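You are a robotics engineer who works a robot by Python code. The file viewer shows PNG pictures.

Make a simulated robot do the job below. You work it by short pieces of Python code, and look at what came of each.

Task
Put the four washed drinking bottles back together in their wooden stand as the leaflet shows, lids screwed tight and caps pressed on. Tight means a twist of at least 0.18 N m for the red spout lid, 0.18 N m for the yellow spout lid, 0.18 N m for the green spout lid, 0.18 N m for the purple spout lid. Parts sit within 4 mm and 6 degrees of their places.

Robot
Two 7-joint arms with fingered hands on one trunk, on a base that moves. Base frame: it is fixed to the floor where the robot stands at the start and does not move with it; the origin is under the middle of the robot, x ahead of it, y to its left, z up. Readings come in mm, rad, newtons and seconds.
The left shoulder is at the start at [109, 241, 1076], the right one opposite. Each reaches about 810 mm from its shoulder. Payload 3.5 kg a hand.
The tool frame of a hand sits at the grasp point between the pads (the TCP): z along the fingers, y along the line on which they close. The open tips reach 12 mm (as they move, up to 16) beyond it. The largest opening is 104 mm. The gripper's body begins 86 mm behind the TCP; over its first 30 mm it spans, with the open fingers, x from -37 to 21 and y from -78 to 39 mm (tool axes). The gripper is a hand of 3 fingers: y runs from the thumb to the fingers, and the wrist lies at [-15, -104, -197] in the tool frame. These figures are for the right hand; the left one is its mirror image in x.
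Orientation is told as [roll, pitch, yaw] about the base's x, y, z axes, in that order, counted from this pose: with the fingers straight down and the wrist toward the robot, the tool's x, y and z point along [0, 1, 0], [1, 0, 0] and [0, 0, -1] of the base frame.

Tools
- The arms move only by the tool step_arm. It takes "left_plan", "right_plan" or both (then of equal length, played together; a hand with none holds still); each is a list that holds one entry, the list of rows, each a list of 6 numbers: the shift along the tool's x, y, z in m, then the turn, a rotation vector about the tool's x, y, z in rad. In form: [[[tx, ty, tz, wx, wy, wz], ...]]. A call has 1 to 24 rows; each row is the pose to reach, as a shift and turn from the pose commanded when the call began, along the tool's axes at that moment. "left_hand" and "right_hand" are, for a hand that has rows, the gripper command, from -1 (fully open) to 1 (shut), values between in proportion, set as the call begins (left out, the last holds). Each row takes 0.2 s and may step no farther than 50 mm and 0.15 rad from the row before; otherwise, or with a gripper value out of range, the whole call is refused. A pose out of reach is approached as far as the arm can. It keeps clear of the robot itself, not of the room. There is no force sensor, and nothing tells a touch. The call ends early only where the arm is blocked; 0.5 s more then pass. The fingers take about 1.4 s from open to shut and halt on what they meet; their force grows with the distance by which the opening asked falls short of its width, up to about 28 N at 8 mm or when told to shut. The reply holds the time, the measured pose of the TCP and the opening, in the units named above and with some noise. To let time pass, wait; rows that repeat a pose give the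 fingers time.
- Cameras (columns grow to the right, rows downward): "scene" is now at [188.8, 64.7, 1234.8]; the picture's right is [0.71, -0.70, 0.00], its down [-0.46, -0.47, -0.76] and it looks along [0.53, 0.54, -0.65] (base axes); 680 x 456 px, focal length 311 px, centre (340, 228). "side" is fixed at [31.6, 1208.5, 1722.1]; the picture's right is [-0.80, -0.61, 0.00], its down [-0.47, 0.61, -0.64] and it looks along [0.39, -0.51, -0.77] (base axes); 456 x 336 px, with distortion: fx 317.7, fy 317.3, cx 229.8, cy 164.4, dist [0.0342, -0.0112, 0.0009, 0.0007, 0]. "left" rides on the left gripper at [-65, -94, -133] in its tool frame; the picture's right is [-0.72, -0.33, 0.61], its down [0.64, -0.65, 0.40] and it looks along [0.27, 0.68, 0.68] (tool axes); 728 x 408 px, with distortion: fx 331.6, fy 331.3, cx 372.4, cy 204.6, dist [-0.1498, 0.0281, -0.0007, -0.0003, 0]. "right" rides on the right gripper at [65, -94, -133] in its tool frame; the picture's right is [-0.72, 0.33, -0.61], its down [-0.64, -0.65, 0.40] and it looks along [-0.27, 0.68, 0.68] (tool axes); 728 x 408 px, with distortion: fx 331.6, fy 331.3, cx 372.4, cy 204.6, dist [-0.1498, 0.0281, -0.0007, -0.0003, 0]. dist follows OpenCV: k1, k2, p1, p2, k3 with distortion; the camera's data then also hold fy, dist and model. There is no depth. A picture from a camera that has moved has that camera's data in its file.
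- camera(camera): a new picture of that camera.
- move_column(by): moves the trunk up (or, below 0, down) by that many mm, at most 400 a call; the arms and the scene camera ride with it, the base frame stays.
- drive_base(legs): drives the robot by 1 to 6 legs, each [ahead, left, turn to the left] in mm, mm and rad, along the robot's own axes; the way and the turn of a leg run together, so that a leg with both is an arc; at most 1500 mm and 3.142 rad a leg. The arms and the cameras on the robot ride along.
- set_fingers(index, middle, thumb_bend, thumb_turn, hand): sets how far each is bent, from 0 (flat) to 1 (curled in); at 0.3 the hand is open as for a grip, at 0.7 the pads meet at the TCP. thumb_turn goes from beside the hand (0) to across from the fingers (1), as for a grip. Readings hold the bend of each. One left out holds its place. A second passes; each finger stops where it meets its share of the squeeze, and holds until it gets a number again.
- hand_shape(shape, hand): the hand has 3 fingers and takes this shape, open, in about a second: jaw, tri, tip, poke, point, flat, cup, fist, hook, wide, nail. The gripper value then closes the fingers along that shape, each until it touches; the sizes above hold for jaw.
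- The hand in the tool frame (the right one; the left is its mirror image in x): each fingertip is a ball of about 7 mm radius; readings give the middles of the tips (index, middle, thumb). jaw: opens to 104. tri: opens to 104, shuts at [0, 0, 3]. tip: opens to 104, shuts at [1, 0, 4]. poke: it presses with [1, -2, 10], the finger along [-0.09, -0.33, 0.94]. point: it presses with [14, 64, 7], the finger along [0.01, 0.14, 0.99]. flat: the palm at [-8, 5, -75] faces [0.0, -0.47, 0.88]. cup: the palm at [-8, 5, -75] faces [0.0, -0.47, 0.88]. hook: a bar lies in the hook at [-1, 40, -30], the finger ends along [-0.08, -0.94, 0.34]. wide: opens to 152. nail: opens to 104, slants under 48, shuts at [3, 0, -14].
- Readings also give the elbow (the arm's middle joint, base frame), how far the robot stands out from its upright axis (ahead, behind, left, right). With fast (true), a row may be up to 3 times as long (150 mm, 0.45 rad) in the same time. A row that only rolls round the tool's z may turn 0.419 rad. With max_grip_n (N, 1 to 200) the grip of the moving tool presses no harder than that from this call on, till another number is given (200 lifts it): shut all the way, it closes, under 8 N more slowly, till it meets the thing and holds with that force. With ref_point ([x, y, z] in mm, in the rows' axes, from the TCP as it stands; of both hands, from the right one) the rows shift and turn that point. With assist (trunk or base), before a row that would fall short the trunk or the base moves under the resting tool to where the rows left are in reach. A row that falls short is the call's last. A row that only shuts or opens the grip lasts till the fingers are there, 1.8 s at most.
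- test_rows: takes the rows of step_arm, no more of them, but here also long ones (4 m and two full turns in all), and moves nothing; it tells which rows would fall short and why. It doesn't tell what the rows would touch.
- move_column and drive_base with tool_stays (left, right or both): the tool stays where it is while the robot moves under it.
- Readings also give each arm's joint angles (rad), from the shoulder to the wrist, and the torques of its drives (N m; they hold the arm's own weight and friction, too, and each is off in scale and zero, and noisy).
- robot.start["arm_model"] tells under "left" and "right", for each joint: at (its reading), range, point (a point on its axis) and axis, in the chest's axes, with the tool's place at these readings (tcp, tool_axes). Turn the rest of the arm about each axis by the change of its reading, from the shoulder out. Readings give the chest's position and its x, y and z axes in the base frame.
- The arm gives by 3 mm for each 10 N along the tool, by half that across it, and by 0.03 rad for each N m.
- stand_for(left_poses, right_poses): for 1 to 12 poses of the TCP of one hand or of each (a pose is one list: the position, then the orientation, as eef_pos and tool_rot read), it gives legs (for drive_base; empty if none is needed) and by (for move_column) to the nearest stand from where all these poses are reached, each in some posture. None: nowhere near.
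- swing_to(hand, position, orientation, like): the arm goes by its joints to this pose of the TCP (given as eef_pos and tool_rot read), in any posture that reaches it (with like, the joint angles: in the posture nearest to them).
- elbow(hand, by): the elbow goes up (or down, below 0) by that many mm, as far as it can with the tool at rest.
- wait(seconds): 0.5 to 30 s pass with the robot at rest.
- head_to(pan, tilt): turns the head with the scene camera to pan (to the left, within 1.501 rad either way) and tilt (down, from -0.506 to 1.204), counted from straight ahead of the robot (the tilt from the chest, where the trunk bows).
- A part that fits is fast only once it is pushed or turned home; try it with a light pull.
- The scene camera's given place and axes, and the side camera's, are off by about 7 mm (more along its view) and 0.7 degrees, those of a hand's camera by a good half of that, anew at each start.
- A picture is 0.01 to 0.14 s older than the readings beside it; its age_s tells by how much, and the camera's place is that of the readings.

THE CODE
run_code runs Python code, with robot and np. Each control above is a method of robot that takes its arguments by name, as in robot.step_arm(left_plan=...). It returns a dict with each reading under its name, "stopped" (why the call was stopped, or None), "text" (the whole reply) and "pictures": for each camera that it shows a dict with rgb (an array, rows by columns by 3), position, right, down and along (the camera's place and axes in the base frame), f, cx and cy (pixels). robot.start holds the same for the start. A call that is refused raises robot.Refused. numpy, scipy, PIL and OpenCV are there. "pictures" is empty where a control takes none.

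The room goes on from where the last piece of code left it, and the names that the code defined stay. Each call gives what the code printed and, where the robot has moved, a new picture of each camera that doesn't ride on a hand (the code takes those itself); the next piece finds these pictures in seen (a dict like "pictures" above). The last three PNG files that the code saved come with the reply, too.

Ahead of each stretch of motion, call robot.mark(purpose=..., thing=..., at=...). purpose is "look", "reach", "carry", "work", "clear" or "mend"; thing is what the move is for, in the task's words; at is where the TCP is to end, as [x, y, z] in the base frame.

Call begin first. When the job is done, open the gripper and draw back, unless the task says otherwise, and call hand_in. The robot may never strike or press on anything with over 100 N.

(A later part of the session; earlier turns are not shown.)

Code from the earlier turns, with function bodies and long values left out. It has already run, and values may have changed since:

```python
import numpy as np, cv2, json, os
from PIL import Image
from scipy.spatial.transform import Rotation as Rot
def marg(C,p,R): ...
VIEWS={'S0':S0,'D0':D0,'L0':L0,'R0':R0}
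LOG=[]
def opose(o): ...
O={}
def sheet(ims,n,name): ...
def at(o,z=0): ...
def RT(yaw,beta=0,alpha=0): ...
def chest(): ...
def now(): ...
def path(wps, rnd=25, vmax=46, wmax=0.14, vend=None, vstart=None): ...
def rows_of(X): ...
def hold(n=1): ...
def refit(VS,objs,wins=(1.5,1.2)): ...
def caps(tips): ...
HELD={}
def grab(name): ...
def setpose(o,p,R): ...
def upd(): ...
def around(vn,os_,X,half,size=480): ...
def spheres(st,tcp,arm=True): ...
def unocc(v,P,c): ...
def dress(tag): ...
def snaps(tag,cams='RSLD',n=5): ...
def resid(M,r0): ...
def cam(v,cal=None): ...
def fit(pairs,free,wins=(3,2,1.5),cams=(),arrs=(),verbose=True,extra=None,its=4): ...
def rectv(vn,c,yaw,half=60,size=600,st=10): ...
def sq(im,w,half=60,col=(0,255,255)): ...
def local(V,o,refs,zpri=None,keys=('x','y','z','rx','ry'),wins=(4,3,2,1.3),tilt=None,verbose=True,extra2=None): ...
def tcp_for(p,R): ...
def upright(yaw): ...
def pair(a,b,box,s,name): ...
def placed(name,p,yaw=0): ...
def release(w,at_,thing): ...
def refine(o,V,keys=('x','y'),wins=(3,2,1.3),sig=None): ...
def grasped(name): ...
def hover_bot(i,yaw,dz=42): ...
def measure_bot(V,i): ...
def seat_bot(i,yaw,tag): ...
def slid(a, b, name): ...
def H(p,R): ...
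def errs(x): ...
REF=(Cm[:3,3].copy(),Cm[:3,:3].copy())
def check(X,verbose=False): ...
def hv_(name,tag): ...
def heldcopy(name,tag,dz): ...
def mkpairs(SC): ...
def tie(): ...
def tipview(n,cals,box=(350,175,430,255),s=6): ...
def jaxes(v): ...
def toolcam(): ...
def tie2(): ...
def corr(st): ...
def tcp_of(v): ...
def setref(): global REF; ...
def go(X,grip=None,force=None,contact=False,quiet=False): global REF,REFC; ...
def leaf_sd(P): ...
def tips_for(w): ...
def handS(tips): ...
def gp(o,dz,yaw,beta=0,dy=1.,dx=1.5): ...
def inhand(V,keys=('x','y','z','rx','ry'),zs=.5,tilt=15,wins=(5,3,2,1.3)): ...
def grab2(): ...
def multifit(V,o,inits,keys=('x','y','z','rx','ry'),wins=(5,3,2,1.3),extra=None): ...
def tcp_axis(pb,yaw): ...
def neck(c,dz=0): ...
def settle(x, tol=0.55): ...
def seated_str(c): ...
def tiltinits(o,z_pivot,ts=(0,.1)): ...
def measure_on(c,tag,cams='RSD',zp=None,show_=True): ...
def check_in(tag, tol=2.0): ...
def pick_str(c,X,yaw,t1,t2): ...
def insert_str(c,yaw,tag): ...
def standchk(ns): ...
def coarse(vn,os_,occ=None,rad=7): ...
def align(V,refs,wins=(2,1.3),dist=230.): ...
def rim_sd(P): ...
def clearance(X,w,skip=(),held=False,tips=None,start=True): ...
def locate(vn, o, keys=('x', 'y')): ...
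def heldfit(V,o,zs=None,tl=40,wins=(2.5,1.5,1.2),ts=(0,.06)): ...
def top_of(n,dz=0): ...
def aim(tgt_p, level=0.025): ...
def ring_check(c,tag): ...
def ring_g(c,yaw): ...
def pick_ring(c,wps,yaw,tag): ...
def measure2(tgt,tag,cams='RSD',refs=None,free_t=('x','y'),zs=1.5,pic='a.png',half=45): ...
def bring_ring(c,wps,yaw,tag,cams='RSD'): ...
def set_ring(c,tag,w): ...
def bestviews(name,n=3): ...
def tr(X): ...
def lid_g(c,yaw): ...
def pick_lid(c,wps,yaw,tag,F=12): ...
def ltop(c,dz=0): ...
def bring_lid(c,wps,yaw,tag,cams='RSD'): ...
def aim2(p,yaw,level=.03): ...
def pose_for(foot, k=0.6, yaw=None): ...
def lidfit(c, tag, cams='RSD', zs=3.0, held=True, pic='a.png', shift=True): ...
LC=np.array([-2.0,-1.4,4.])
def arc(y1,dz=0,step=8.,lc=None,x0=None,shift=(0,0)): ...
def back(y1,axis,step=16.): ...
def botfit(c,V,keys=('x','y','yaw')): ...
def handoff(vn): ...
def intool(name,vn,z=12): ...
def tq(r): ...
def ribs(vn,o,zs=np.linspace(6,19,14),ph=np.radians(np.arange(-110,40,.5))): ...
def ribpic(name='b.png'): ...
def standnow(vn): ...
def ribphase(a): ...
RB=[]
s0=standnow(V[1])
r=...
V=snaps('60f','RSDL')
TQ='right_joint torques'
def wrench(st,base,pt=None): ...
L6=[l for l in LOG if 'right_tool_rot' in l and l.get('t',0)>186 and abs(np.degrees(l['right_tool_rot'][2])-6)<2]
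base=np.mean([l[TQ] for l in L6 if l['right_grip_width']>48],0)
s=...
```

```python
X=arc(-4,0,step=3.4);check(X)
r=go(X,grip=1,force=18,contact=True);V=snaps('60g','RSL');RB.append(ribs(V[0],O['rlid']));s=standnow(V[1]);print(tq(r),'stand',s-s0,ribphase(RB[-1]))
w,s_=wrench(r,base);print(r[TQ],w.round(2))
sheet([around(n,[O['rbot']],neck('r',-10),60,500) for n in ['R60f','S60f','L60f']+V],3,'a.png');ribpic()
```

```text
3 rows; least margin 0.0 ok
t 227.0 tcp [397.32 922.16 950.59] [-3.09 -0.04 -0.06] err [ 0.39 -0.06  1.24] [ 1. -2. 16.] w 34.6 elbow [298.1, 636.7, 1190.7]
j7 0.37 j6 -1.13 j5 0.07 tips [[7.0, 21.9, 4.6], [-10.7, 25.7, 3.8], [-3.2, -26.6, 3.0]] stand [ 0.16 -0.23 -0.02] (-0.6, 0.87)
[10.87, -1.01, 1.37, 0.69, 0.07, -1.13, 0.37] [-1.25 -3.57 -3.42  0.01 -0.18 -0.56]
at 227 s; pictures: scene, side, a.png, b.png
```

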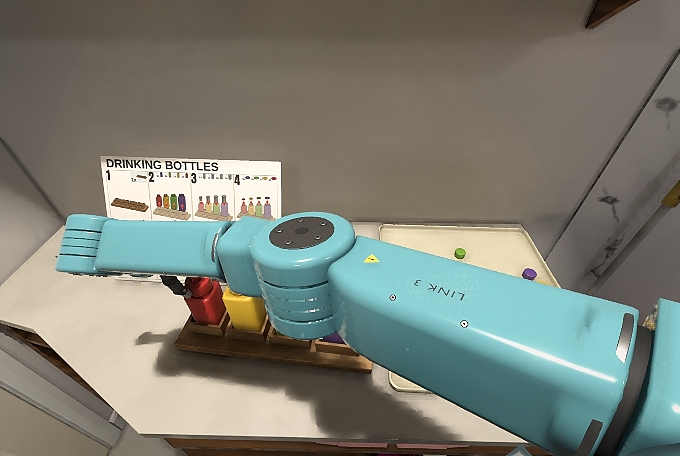

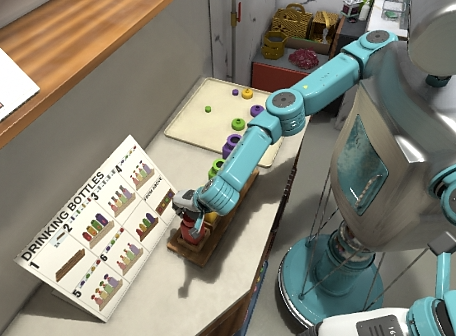

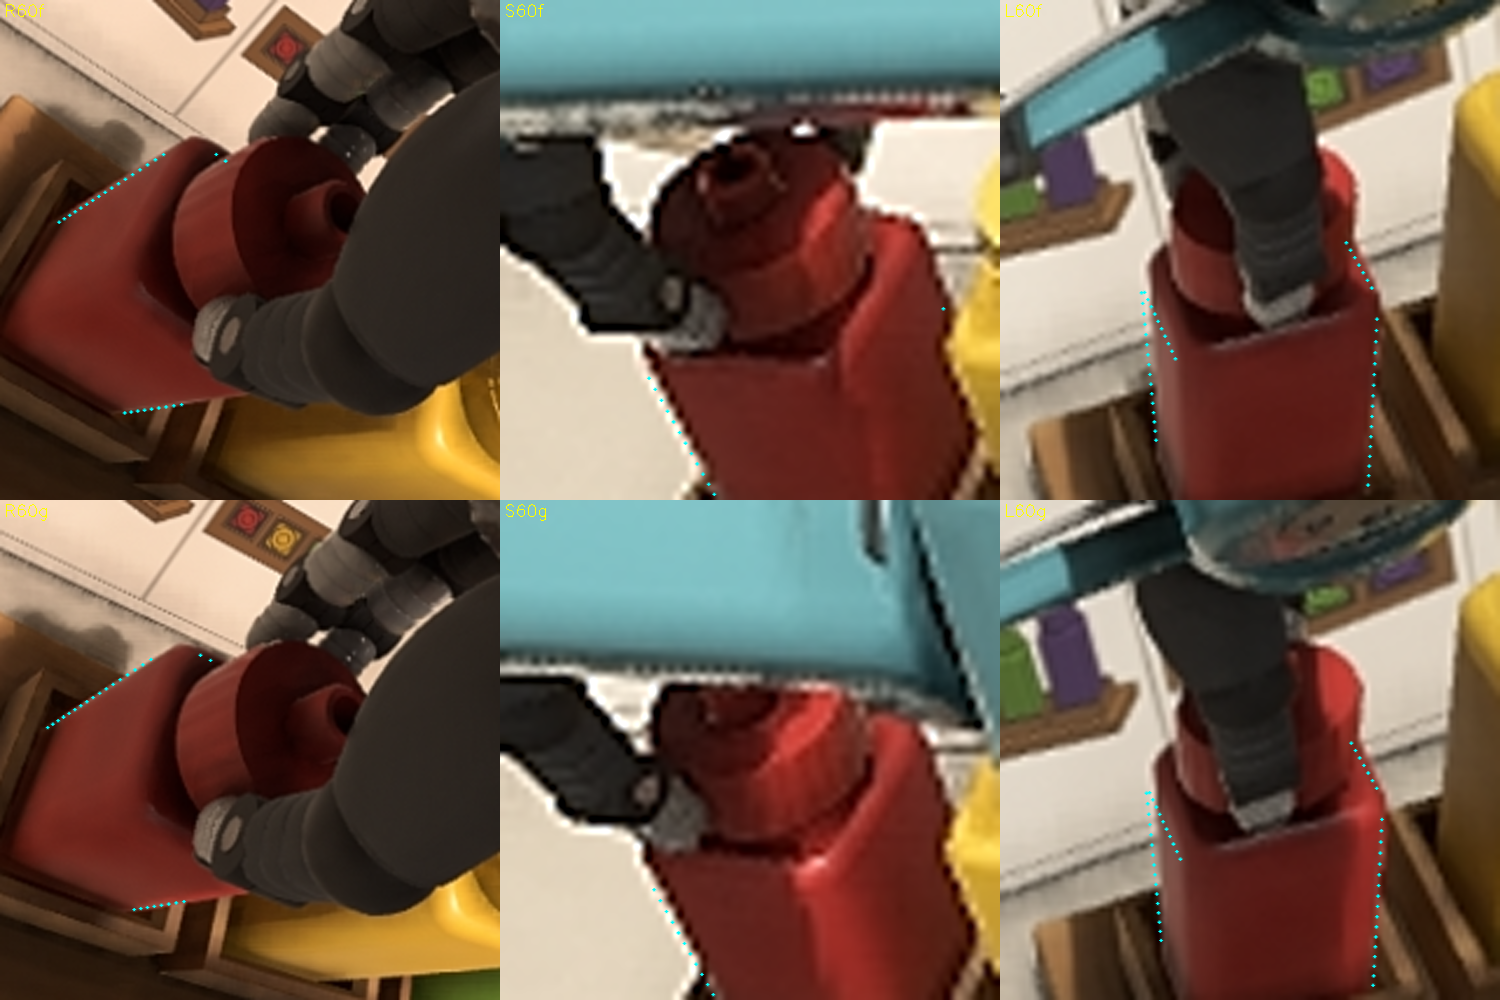

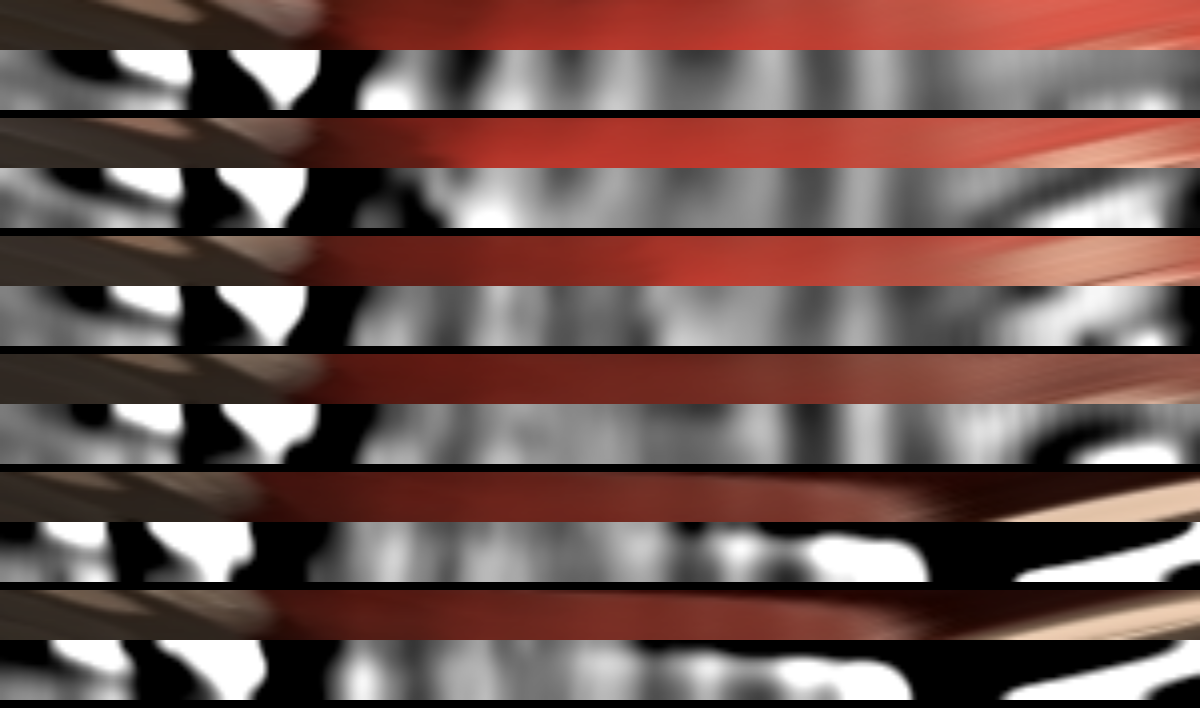

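```python
r=release(58,REF[0]+[0,0,50],'red spout lid');print(tq(r),r[TQ])
placed('rlid',neck('r',-13.7));O['rbot'].update(x=395.,y=918.4,yaw=7.4);O['rlid'].update(x=395.,y=918.4)
V=snaps('61','RSDL');bx=botfit('r',V[1:],keys=('x','y','yaw','rx','ry'))
for yaw in(-30,0,30,50,60,70):
    g=lid_g('y',yaw);print(yaw,round(marg(chest(),g[:3],RT(yaw)),2),end=' ');clearance([g+[0,0,30,0,0,0],g],62.5,start=False,skip=('ylid',))
p=REF[0];g=lid_g('y',60)
W=[[p[0],p[1],p[2]+60,0,0,0],[470,830,1050,20,0],[560,620,1060,42,0],[660,330,980,56,0],g+[-4,14,85,0,0,0]]
X=path(W+[g+[0,0,30,0,0,0]],rnd=14);check(X);clearance(X,66,start=False);clearance(np.vstack([X[:1]]),58,skip=('rlid','rring','rstr'))
for y in(150,160,170):
    X=arc(-40,-2,x0=np.r_[neck('y',4),y,0,0]);print(y,min(marg(chest(),x[:3],RT(*x[3:])) for x in X));clearance(X,60,start=False,skip=('yring','ystr'))
```

```text
t 228.4 tcp [396.78 921.94 949.58] [-3.79 -0.06  0.01] err [-0.15 -0.29  0.23] [ 0. -1.  4.] w 56.9 elbow [293.0, 638.7, 1193.2]
j7 0.03 j6 -0.10 j5 -0.55 tips [[5.7, 35.4, 3.8], [-10.8, 37.6, 4.3], [-0.1, -37.0, 3.1]] [14.03, -2.29, 2.0, 0.94, -0.55, -0.1, 0.03]
bottle {'x': 393.88, 'y': 919.47, 'yaw': 8.61, 'rx': 7.69, 'ry': 8.16} moved {'x': -1.12, 'y': 1.07, 'yaw': 1.21, 'rx': 7.69, 'ry': 8.16}
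-30 1.04 clear [('rim', 1.1), ('pcap', 11.6), ('plid', 41.3)]
0 1.0 clear [('pcap', -4.4), ('rim', 16.9), ('plid', 48.4)]
30 1.0 clear [('pcap', -5.9), ('rim', 26.6), ('plid', 61.0)]
50 0.94 clear [('pcap', -1.1), ('rim', 14.3), ('plid', 70.7)]
60 0.78 clear [('pcap', 4.0), ('rim', 9.1), ('plid', 74.4)]
70 0.56 clear [('rim', 4.7), ('pcap', 11.7), ('plid', 70.4)]
22 rows; least margin 0.06 ok
clear [('rlid', 8.6), ('ylid', 10.5), ('rstr', 11.4)]
clear [('rbot', 8.5), ('ybot', 35.1), ('yring', 39.2)]
150 0.1697041559950363
clear [('ybot', 4.7), ('rlid', 12.2), ('gstr', 13.1)]
160 0.16948125438380712
clear [('ybot', 4.7), ('rlid', 12.1), ('gstr', 13.5)]
170 0.16917226894449344
clear [('ybot', 4.7), ('rlid', 12.1), ('gstr', 13.9)]
at 228 s; pictures: scene, side
```

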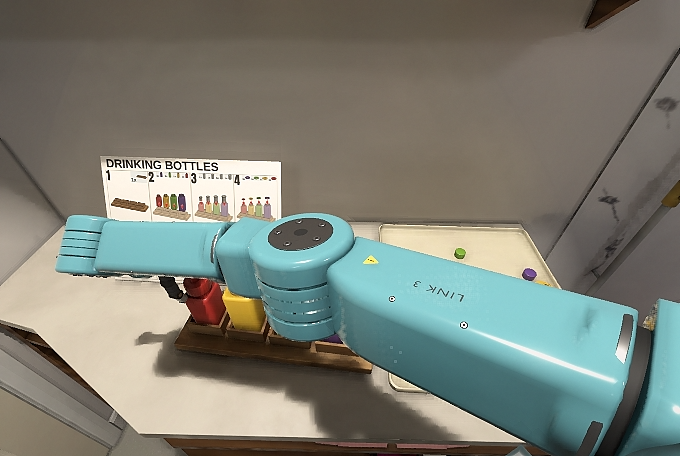

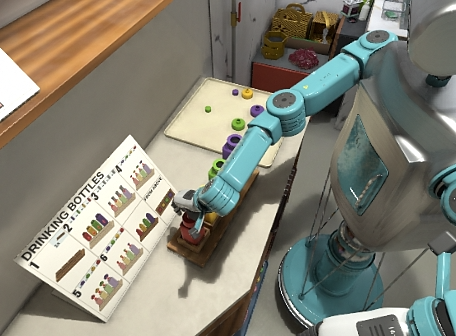

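```python
p=REF[0];g=lid_g('y',66)
W=[[p[0],p[1],p[2]+58,8,0,0],[470,830,1050,24,0],[560,620,1060,46,0],[660,330,980,62,0],g+[-4,14,85,0,0,0]]
X=path(W+[g+[0,0,30,0,0,0]],rnd=14);print(X.round(1)[:4]);assert clearance(X,62,skip=('rring','rstr'))>3
pick_lid('y',W,66,'62')
```

```text
[[ 396.9  922.2  969.6    0.2   -0.1    0. ]
 [ 398.6  920.1 1000.2    6.7   -0.     0. ]
 [ 421.1  891.7 1021.4   13.3   -0.     0. ]
 [ 447.1  858.9 1036.6   19.     0.     0. ]]
clear [('rlid', 6.4), ('ylid', 10.0), ('rbot', 10.3)]
22 rows; least margin 0.09 ok
clear [('ylid', 10.5), ('pcap', 18.1), ('rlid', 21.7)]
clear [('rim', 6.3), ('pcap', 8.6), ('plid', 72.4)]
t 234.0 tcp [687.11 231.97 855.53] [65.86 -0.18 -0.01] err [ 0.56 -0.58  0.67] [-2.  4.  1.] w 60.6 elbow [424.2, 165.9, 1203.2]
refined {'x': (686.3, 0.3), 'y': (227.4, -0.2)} {'R62a': (109, 0.13)}
   from [686.79 230.44] free z [685.91 227.15 806.97]
t 235.0 tcp [686.24 228.74 821.42] [65.83 -0.26  0.02] err [ 1.7  -0.84  0.15] [-2. -4. -3.] w 60.6 elbow [426.5, 180.3, 1171.3]
refined {'x': (687.0, 0.1), 'y': (226.8, -0.5)} {'R62b': (72, 0.28)}
   from [686.27 227.37] free z [687.67 227.27 805.23]
lid in tool [-1.46 -1.47 15.1 ]
t 236.4 tcp [686.49 228.8  821.74] [65.84 -0.3   0.03] err [ 1.95 -0.78  0.47] [-2. -4. -2.] w 42.4 elbow [424.2, 178.6, 1174.3]
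[[6.1, 26.8, 3.7], [-11.0, 28.7, 4.4], [-0.3, -29.2, 2.3]]
t 237.5 tcp [683.96 229.01 851.22] [65.84 -0.23  0.15] err [-0.63 -0.67 -0.11] [-4. -3. -3.] w 41.8 elbow [420.1, 161.6, 1199.3]
[[6.1, 26.8, 3.7], [-11.0, 28.7, 4.4], [-0.3, -29.2, 2.3]]
[(160, 275), (160, 274), (156, 272), (150, 251), (155, 272)] {'R62c': (56, 0.14), 'S62c': (111, 0.4), 'D62c': (107, 0.41)}
{'k': 'lid', 'x': 684.9, 'y': 227.1, 'h': 23.0, 'H': 35.0, 'R': 23.8, 'sR': 8.3, 'sr': 5.5, 'z': 834.7, 'rx': 15.4, 'ry': 26.5, 'yaw': 0.0}
[-1.57 -1.27 16.5 ] [-0.03 -0.01 -1.  ]
at 237 s; pictures: scene, side, b.png
```

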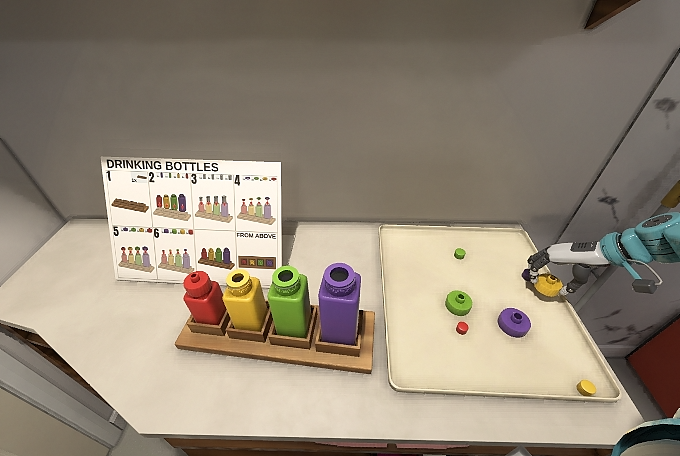

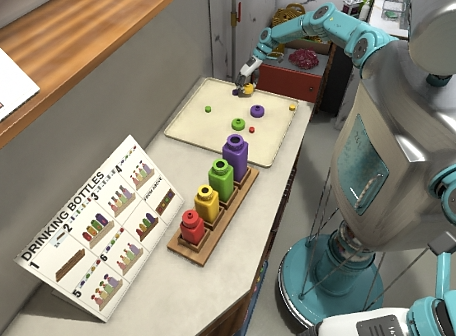

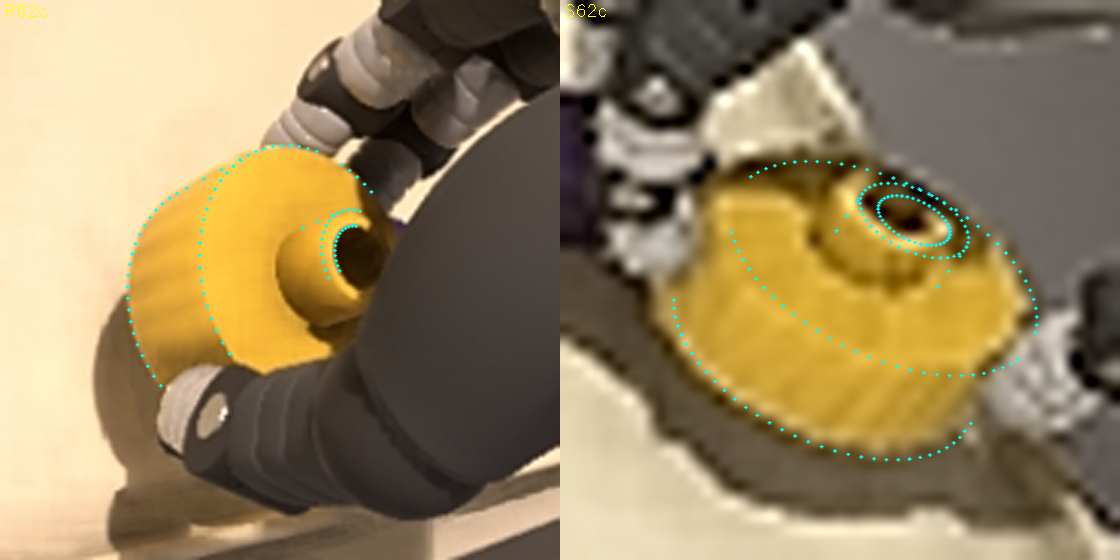

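```python
def restfit(c,V,z0):
    # bottle and lid at rest, from the fixed cameras
    x=botfit(c,V);O[c+'bot'].update(x=x['x'],y=x['y'],yaw=x['yaw']);o=O[c+'lid'];placed(c+'lid',neck(c,z0));occ=list(O.values())
    fit([(n,o,occ) for n in V],[(o,k) for k in'xyz'],wins=(2.5,1.5,1.2),verbose=False);print(c,'lid off neck',at(o)-neck(c))
    for n in(c+'ring',c+'str'): O[n].update(x=x['x'],y=x['y'])
restfit('r',['S62c','D62c'],-13.7)
HELD['R']=RT(66).T@upright(0);HELD['p'][2]=16.
bring_lid('y',[[680,250,915,68,0],[600,480,1020,105],[520,700,1070,145],[440,810,1055,164]],167,'63',cams='RSDL')
```

```text
bottle {'x': 394.78, 'y': 919.21, 'yaw': 8.3} moved {'x': -0.22, 'y': 0.81, 'yaw': 0.9}
r lid off neck [  0.53  -0.22 -13.24]
19 rows; least margin 0.48 ok
clear [('yring', 7.2), ('ystr', 13.5), ('ybot', 16.5)]
t 241.7 tcp [405.98 831.98 999.89] [167.24   0.02  -0.31] err [ 0.58 -1.27  0.56] [ 0. -0.  2.] w 41.5 elbow [407.0, 561.6, 1187.6]
{'R63a': (327, 0.3), 'S63a': (824, 0.18), 'D63a': (703, 0.2), 'L63a': (319, 0.25)}
{'R63a': [0.4, -1.4, 0.3, 4.7, -5.2, -1.0]}
target moved [1.14 0.55 0.  ]
[(125, 223), (129, 226), (123, 215), (105, 188), (120, 217)] {'R63a': (62, 0.28), 'S63a': (107, 0.28), 'D63a': (57, 0.59)}
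{'k': 'lid', 'x': 404.4, 'y': 833.3, 'h': 23.0, 'H': 35.0, 'R': 23.8, 'sR': 8.3, 'sr': 5.5, 'z': 981.8, 'rx': -49.8, 'ry': 19.2, 'yaw': 101.5}
hand off [-1.91 -1.37  0.49] slip [-1.22  1.39 -2.57] OFF [-6.82 -1.74  5.35] tilt -50 19
at 242 s; pictures: scene, side, a.png
```

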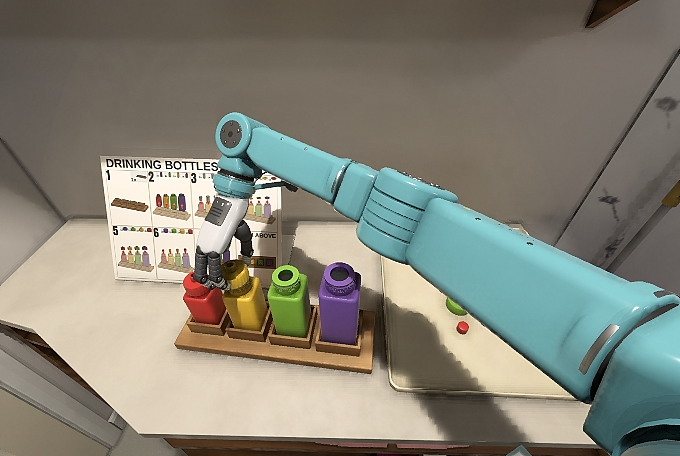

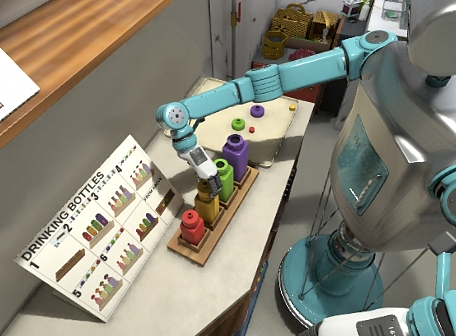

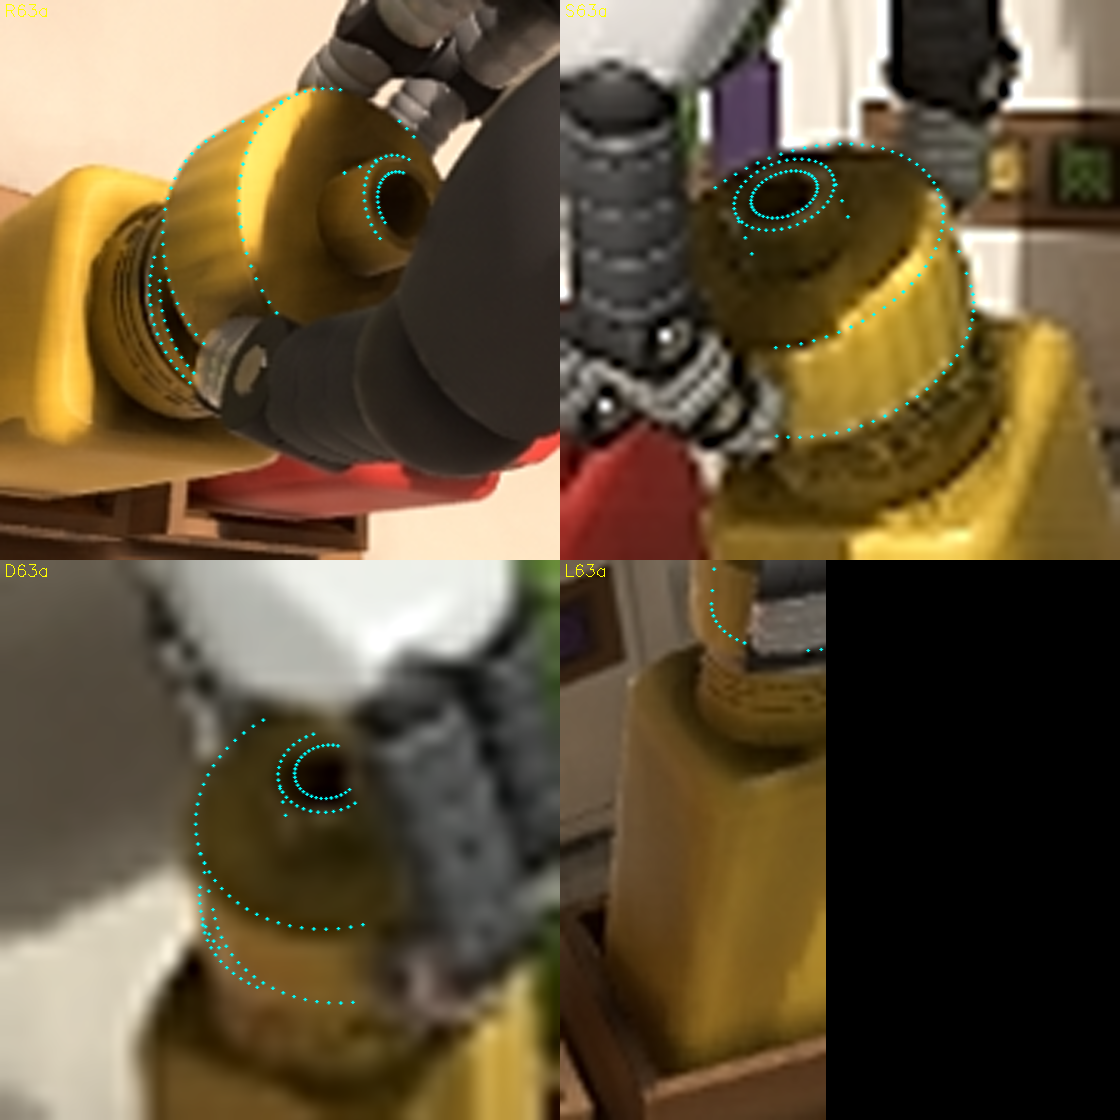

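```python
def toolfit(vn,name,p0=(-1.5,-1.5,15.5)):
    v=VIEWS[vn];ow=v.pop('own',None);q=cam(v);Rc_=np.array([q['right'],q['down'],q['along']]).T
    vl=VIEWS[[n for n in VIEWS if n[0]=='R'][-1]];o2=vl.pop('own',None);ql=cam(vl)
    if o2 is not None: vl['own']=o2
    T=H(q['position'],Rc_)@np.linalg.inv(H(ql['position'],np.array([ql['right'],ql['down'],ql['along']]).T))@H(*now());p,R=T[:3,3],T[:3,:3]
    best=[]
    for tx,ty in[(0,0),(.04,0),(-.04,0),(0,.04),(0,-.04)]:
        x=dict(O[name]);setpose(x,p+R@np.array(p0),Rot.from_rotvec([tx,ty,0]).as_matrix())
        M,r0,sd=fit([(vn,x,[x])],[(x,k) for k in('x','y','z','rx','ry')],wins=(3,2,1.3),verbose=False,its=3);rr_=np.concatenate(r0);po,Ro=opose(x);best.append((np.sum(np.exp(-(rr_/.5)**2)),R.T@(po-p),R.T@Ro[:,2]))
    if ow is not None: v['own']=ow
    b=max(best,key=lambda b:b[0]);print(vn,round(b[0]),b[1].round(2),(b[2][:2]*1000).round(0),[(round(a[0]),(a[2][:2]*1000).round(0).tolist()) for a in best]);return b[1],b[2]
for vn in('R62b','R62c','R63a'): toolfit(vn,'ylid')
for vn in('R54b','R54c','R55a'): toolfit(vn,'rlid')
sheet([Image.fromarray(VIEWS[n]['rgb'].clip(0,255).astype(np.uint8)[130:290,310:470]).resize((560,560),Image.BICUBIC) for n in('R62b','R62c','R63a')],3,'a.png') if 0 else None
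Image.fromarray(np.hstack([cv2.resize(VIEWS[n]['rgb'].clip(0,255).astype(np.uint8)[140:290,320:470],(540,540),interpolation=cv2.INTER_CUBIC) for n in('R62b','R62c','R63a')])).save('a.png')
```

```text
R62b 64 [-1.7   0.17 17.15] [-23. -11.] [(64, [-21.0, -11.0]), (63, [-23.0, -12.0]), (62, [-18.0, -9.0]), (64, [-23.0, -11.0]), (62, [-18.0, -10.0])]
R62c 47 [-1.6  -0.76 17.22] [-43.  -9.] [(46, [-39.0, -5.0]), (47, [-43.0, -9.0]), (28, [-4.0, 22.0]), (47, [-43.0, -7.0]), (26, [0.0, 10.0])]
R63a 41 [-2.09 -1.19 17.05] [-50.   8.] [(26, [8.0, 16.0]), (25, [26.0, 10.0]), (41, [-50.0, 8.0]), (28, [-6.0, -26.0]), (24, [5.0, 48.0])]
R54b 58 [-2.12 -0.33 16.22] [-18.  -9.] [(58, [-17.0, -9.0]), (58, [-20.0, -11.0]), (49, [-4.0, 7.0]), (58, [-18.0, -9.0]), (43, [4.0, -0.0])]
R54c 54 [-1.87 -1.51 16.42] [-6. -4.] [(54, [-6.0, -4.0]), (53, [-7.0, -5.0]), (31, [13.0, 27.0]), (53, [-8.0, -4.0]), (52, [-1.0, -2.0])]
R55a 49 [-2.35 -1.16 17.38] [-52.   8.] [(27, [-5.0, 30.0]), (23, [24.0, -39.0]), (26, [-14.0, 43.0]), (49, [-52.0, 8.0]), (21, [34.0, 43.0])]
at 242 s; pictures: a.png
```

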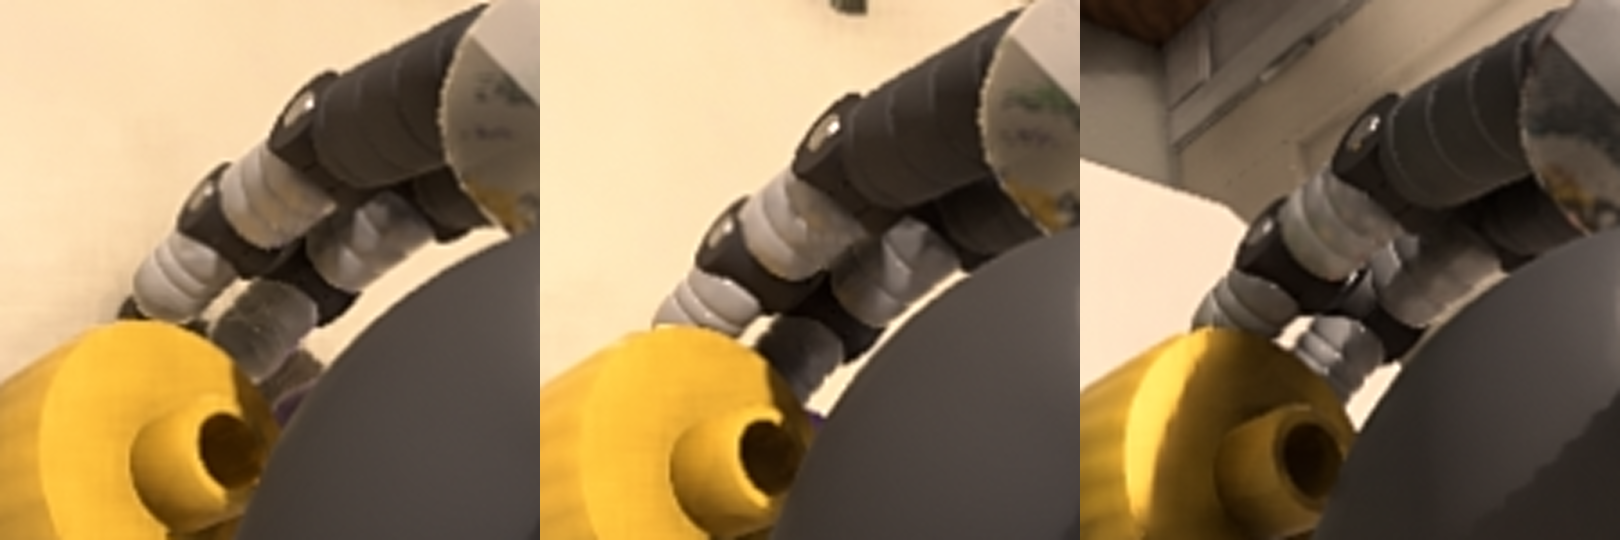

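```python
bx=botfit('y',['S62c','D62c']);bx=botfit('y',['R63a','S63a','D63a','L63a'])
O['yring'].update(x=410.2,y=834.7)
x1=pose_for(ltop('y',2.0),k=.4);print(hold()[0],x1)
r=go([x1+[0,0,1.5,0,0,0],x1]);V=measure2('yring','63b','RSD',half=50,free_t=());print('off neck',at(O['ylid'])-neck('y'),at(O['ylid'],12)-neck('y'))
```

```text
bottle {'x': 409.74, 'y': 835.02, 'yaw': 5.98} moved {'x': 0.44, 'y': 0.15, 'yaw': -3.69}
bottle {'x': 409.59, 'y': 834.55, 'yaw': 9.32} moved {'x': 0.29, 'y': -0.32, 'yaw': -0.35}
[405.39 833.26 999.34 167.11   0.02  -0.31] [410.85 833.8  996.26 167.11  -1.19  -0.13]
t 242.6 tcp [411.63 832.86 996.62] [167.22  -1.1   -0.32] err [ 0.76 -0.95  0.34] [-1.  4.  2.] w 41.5 elbow [410.6, 560.9, 1185.6]
{'R63b': (307, 0.35), 'S63b': (841, 0.19), 'D63b': (687, 0.19)}
{'R63b': [0.4, -1.5, 0.4, 4.1, -4.4, -0.1]}
[(147, 226), (148, 225), (152, 226), (145, 224), (146, 228)] {'R63b': (52, 0.14), 'S63b': (105, 0.2), 'D63b': (69, 0.36)}
{'k': 'lid', 'x': 410.7, 'y': 834.5, 'h': 23.0, 'H': 35.0, 'R': 23.8, 'sR': 8.3, 'sr': 5.5, 'z': 978.1, 'rx': -41.9, 'ry': -4.0, 'yaw': 101.4}
hand off [-0.08  0.14 -0.26] slip [ 0.71 -0.17 -0.2 ] OFF [ 0.51 -0.24  1.63] tilt -42 -4
off neck [ 1.41 -0.41 10.11] [ 1.41 -0.41 22.11]
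at 243 s; pictures: scene, side, a.png
```

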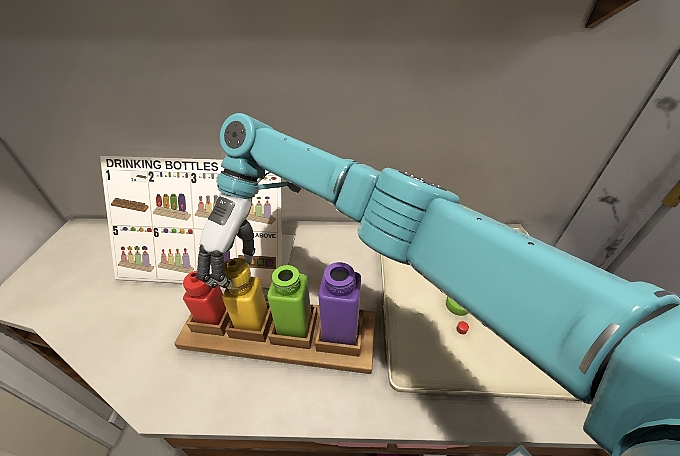

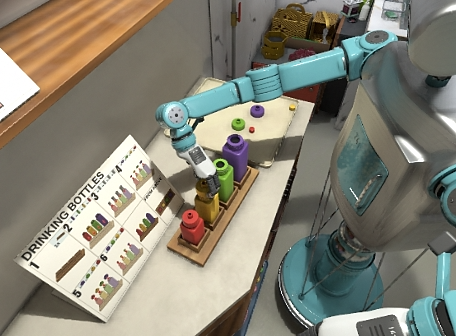

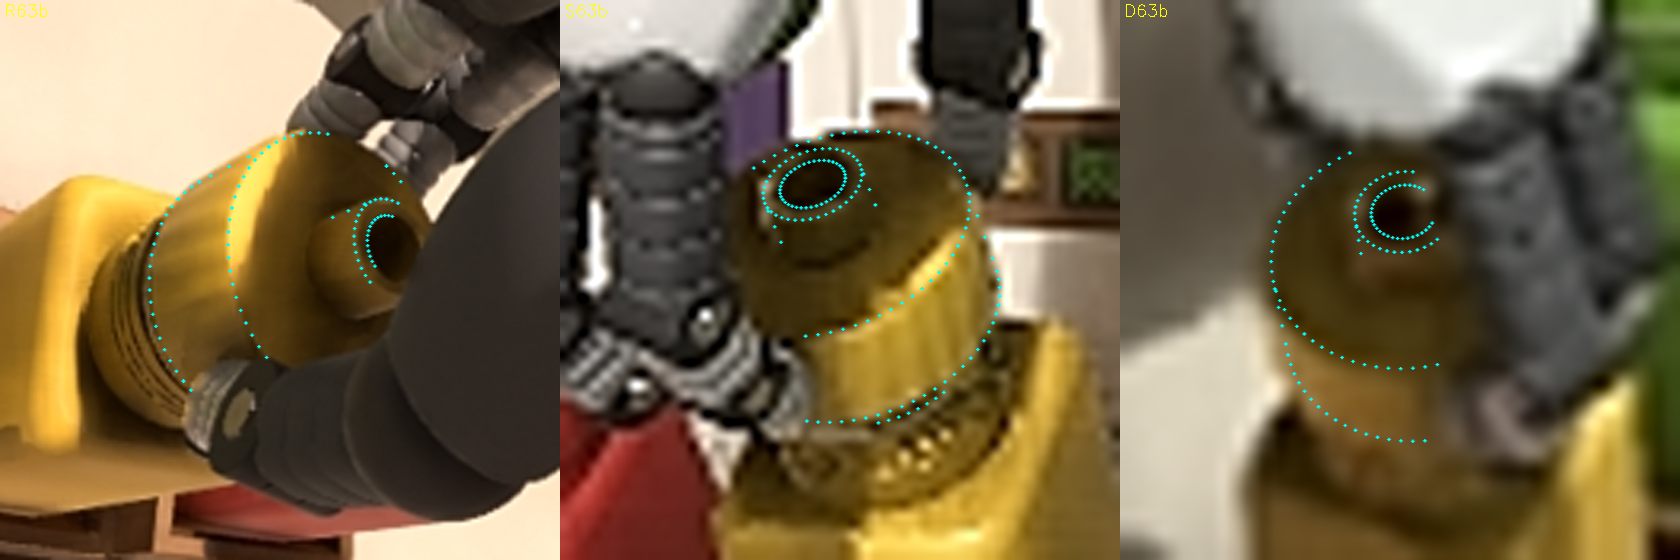

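```python
O['ybot'].update(x=409.6,y=834.8)
def lower_lid(c,tag,cams='RSD',k=.4):
    o=O[c+'lid'];rt=top_of(c+'ring')[2];x0=hold()[0];x1=pose_for(np.r_[ltop(c)[:2],at(o)[2]],k=k);dz=at(o)[2]-(rt-7)
    r=go([x1-[0,0,z,0,0,0] for z in(1,3.5,.5*(dz+3.5),dz)],contact=True);V=lidfit(c,tag+'c',cams)
    assert at(o)[2]<rt-5 and np.hypot(o['rx'],o['ry'])<70
    x1=pose_for(np.r_[neck(c)[:2],rt-17.],k=.3);x0=hold()[0];x1[:2]=.5*(x1[:2]+x0[:2])
    r=go([x0+t*(x1-x0) for t in(.35,.65,.87,1)],contact=True);V=lidfit(c,tag+'d',cams);print('below ring top',at(o)[2]-rt)
lower_lid('y','63')
```

```text
t 243.6 tcp [409.85 831.71 987.29] [167.23  -2.09  -0.3 ] err [-0.6  -1.58 -0.53] [-1. -2.  2.] w 41.5 elbow [414.2, 554.8, 1179.1]
{'R63c': (290, 0.35), 'S63c': (820, 0.18), 'D63c': (677, 0.19)}
{'R63c': [1.2, -0.8, 0.7, 2.1, -4.3, -0.5]}
[(150, 230), (146, 224), (145, 223), (152, 230), (152, 231)] {'R63c': (48, 0.27), 'S63c': (107, 0.21), 'D63c': (76, 0.35)}
{'k': 'lid', 'x': 409.3, 'y': 834.7, 'h': 23.0, 'H': 35.0, 'R': 23.8, 'sR': 8.3, 'sr': 5.5, 'z': 969.4, 'rx': -22.8, 'ry': 5.3, 'yaw': 101.4}
slip [-0.27 -0.22  0.64] LID off neck [-0.29 -0.11  1.42] top [-0.29 -0.11 24.42] tilt -23 5 torques [14.86, -0.64, 3.27, 2.8, 0.52, -0.03, 0.04] tips [[6.8, 26.8, 4.6], [-11.0, 28.7, 4.4], [-0.3, -29.2, 2.3]]
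t 244.8 tcp [410.56 833.51 978.33] [167.28  -2.58  -0.32] err [0.09 0.65 0.72] [ 1. -2.  3.] w 40.1 elbow [409.4, 558.7, 1171.6]
{'R63d': (286, 0.47), 'S63d': (812, 0.18), 'D63d': (674, 0.19)}
{'R63d': [-0.3, -2.8, 1.3, 2.0, -3.7, 3.1]}
[(154, 231), (154, 231), (150, 227), (146, 230), (152, 230)] {'R63d': (63, 0.19), 'S63d': (105, 0.24), 'D63d': (63, 0.25)}
{'k': 'lid', 'x': 410.0, 'y': 834.2, 'h': 23.0, 'H': 35.0, 'R': 23.8, 'sR': 8.3, 'sr': 5.5, 'z': 961.3, 'rx': -28.2, 'ry': 10.1, 'yaw': 101.3}
slip [ 1.64 -0.65  1.42] LID off neck [ 0.39 -0.63 -6.73] top [ 0.39 -0.63 16.27] tilt -28 10 torques [13.53, 0.0, 2.42, 2.51, 0.29, 0.08, 0.03] tips [[5.3, 26.3, 4.0], [-11.0, 27.7, 3.9], [0.6, -29.7, 2.9]]
below ring top -15.200992410904746
at 245 s; pictures: scene, side, a.png
```

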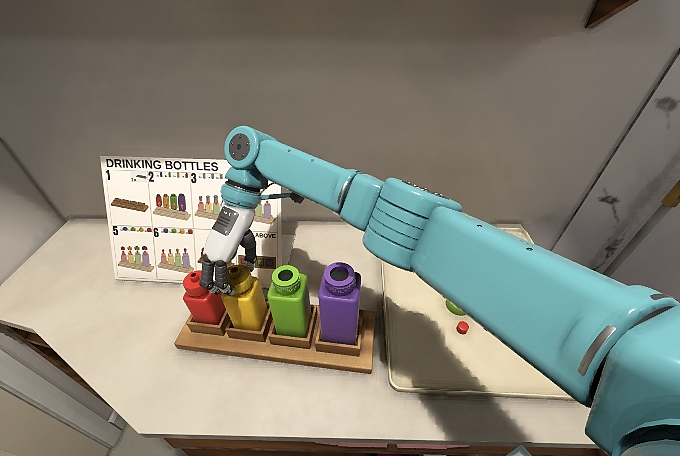

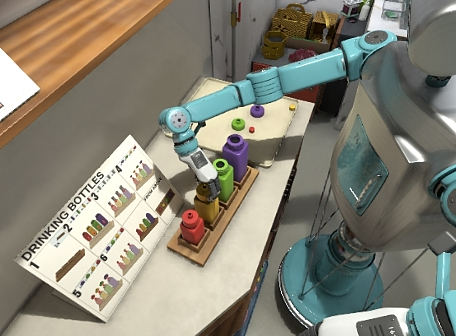

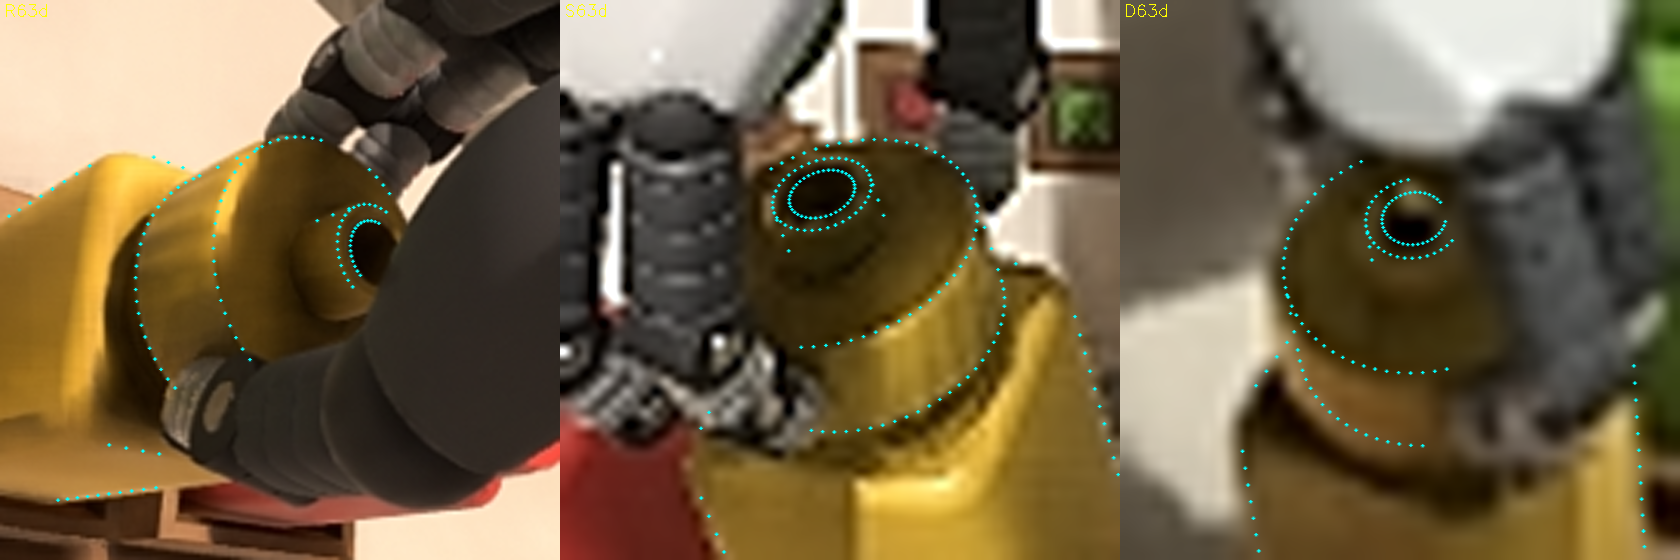

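```python
xs=hold()[0];A0=xs[:3]+RT(*xs[3:])@LC
X=arc(-37.5,-2.6,step=8.56,shift=(-2,1.));check(X);print(len(X));clearance(X,44,skip=('ylid','yring','ystr','ybot'))
robot.mark(purpose='work',thing='yellow spout lid',at=X[-1][:3].round().tolist())
r=go(X,contact=True);print(tq(r));r1=r;V=snaps('64a','RSDL');print(standnow(V[1]));sheet([around(n,[O['ybot']],neck('y',-10),60,500) for n in V[:3]],3,'b.png')
```

```text
24 rows; least margin 0.15 right hand would fall short: row 22, 23, 24 (row 22: the arm is stretched; short by 1.0 mm and 2.845 rad; another posture of the arm reaches the last pose; with assist the robot looks for a place from which the rows are in reach)
right fingertips at the last pose, as now bent (base frame): [[438.0, 824.0, 971.0], [430.0, 809.0, 972.0], [390.0, 853.0, 972.0]]
Traceback (most recent call last):
  File "code121", line 2, in <module>
    X=arc(-37.5,-2.6,step=8.56,shift=(-2,1.));check(X);print(len(X));clearance(X,44,skip=('ylid','yring','ystr','ybot'))
                                              ~~~~~^^^
  File "code38", line 21, in check
    ok='every row is in reach' in t['text'];print(len(X),'rows; least margin',round(min(m),2),'ok' if ok else t['text']);assert ok
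                                                                                                                                ^^
AssertionError
at 245 s; pictures: scene, side
```

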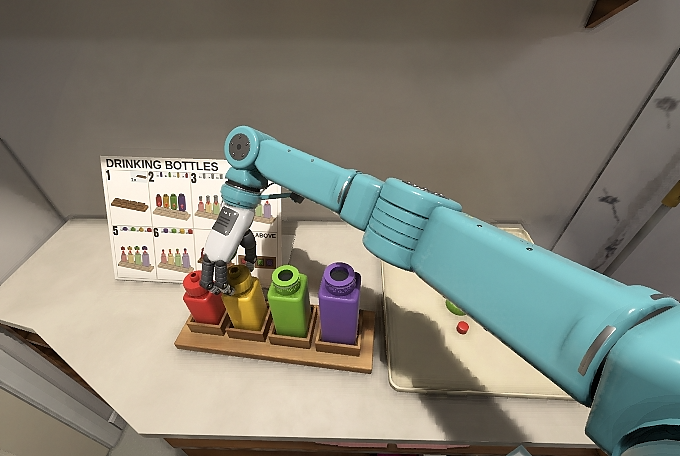

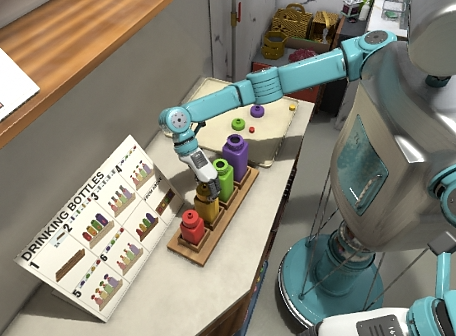

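```python
if 'rows_raw' not in globals(): rows_raw=rows_of
def rows_of(X):
    rows=[list(r_) for r_ in rows_raw(X)];prev=np.zeros(3)
    for r_ in rows:
        v=np.array(r_[3:]);n=np.linalg.norm(v)
        if n>1e-6:
            c=[v,v*(1-2*np.pi/n)];v=min(c,key=lambda a:np.linalg.norm(a-prev))
        r_[3:]=[float(a) for a in v];prev=v
    return rows
print(np.round(rows_of(X)[-5:],3));print(tr(X))
```

```text
[[-0.01 -0.    0.    0.13 -0.02  2.97]
 [-0.01 -0.    0.    0.14 -0.02  3.12]
 [-0.01 -0.    0.    0.14 -0.03  3.27]
 [-0.   -0.    0.    0.15 -0.03  3.42]
 [-0.   -0.    0.    0.16 -0.03  3.57]]
every row is in reach
right fingertips at the last pose, as now bent (base frame): [[438.0, 824.0, 971.0], [430.0, 809.0, 972.0], [390.0, 853.0, 972.0]]
at 245 s; pictures: scene, side
```

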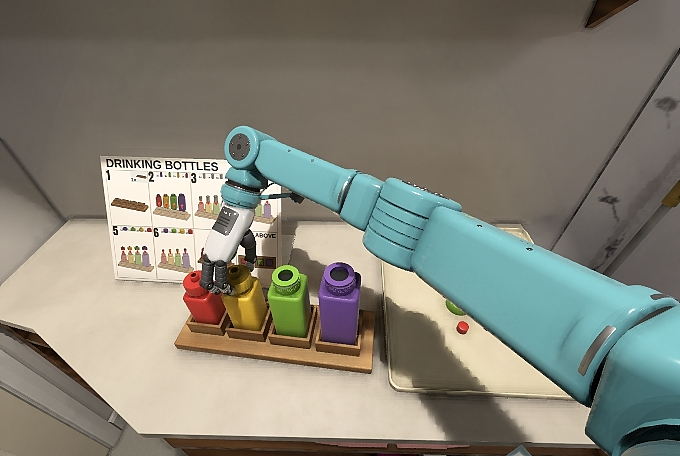

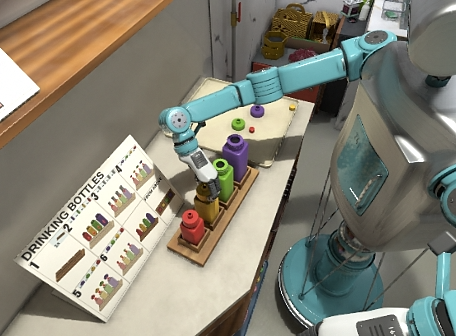

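```python
assert clearance(X,44,skip=('ylid','yring','ystr','ybot'))>4
robot.mark(purpose='work',thing='yellow spout lid',at=X[-1][:3].round().tolist())
r=go(X,contact=True);print(tq(r),r['right_joint angles']);r1=r;V=snaps('64a','RSDL');print(standnow(V[1]));sheet([around(n,[O['ybot']],neck('y',-10),60,500) for n in V],2,'b.png')
```

```text
clear [('gstr', 15.5), ('gring', 16.2), ('gbot', 16.7)]
t 250.0 tcp [412.56 835.97 976.19] [-37.76  -2.63  -0.48] err [ 0.26 -0.3   2.17] [-0. -1. -7.] w 39.7 elbow [343.9, 619.7, 1194.7]
j7 0.01 j6 -0.25 j5 -0.01 tips [[5.3, 26.3, 4.0], [-11.0, 27.7, 3.9], [0.2, -28.8, 2.7]] [1.457, -0.22, -1.508, 0.77, 0.909, -2.0, 2.29]
[419.15 779.84   9.74]
at 250 s; pictures: scene, side, b.png
```

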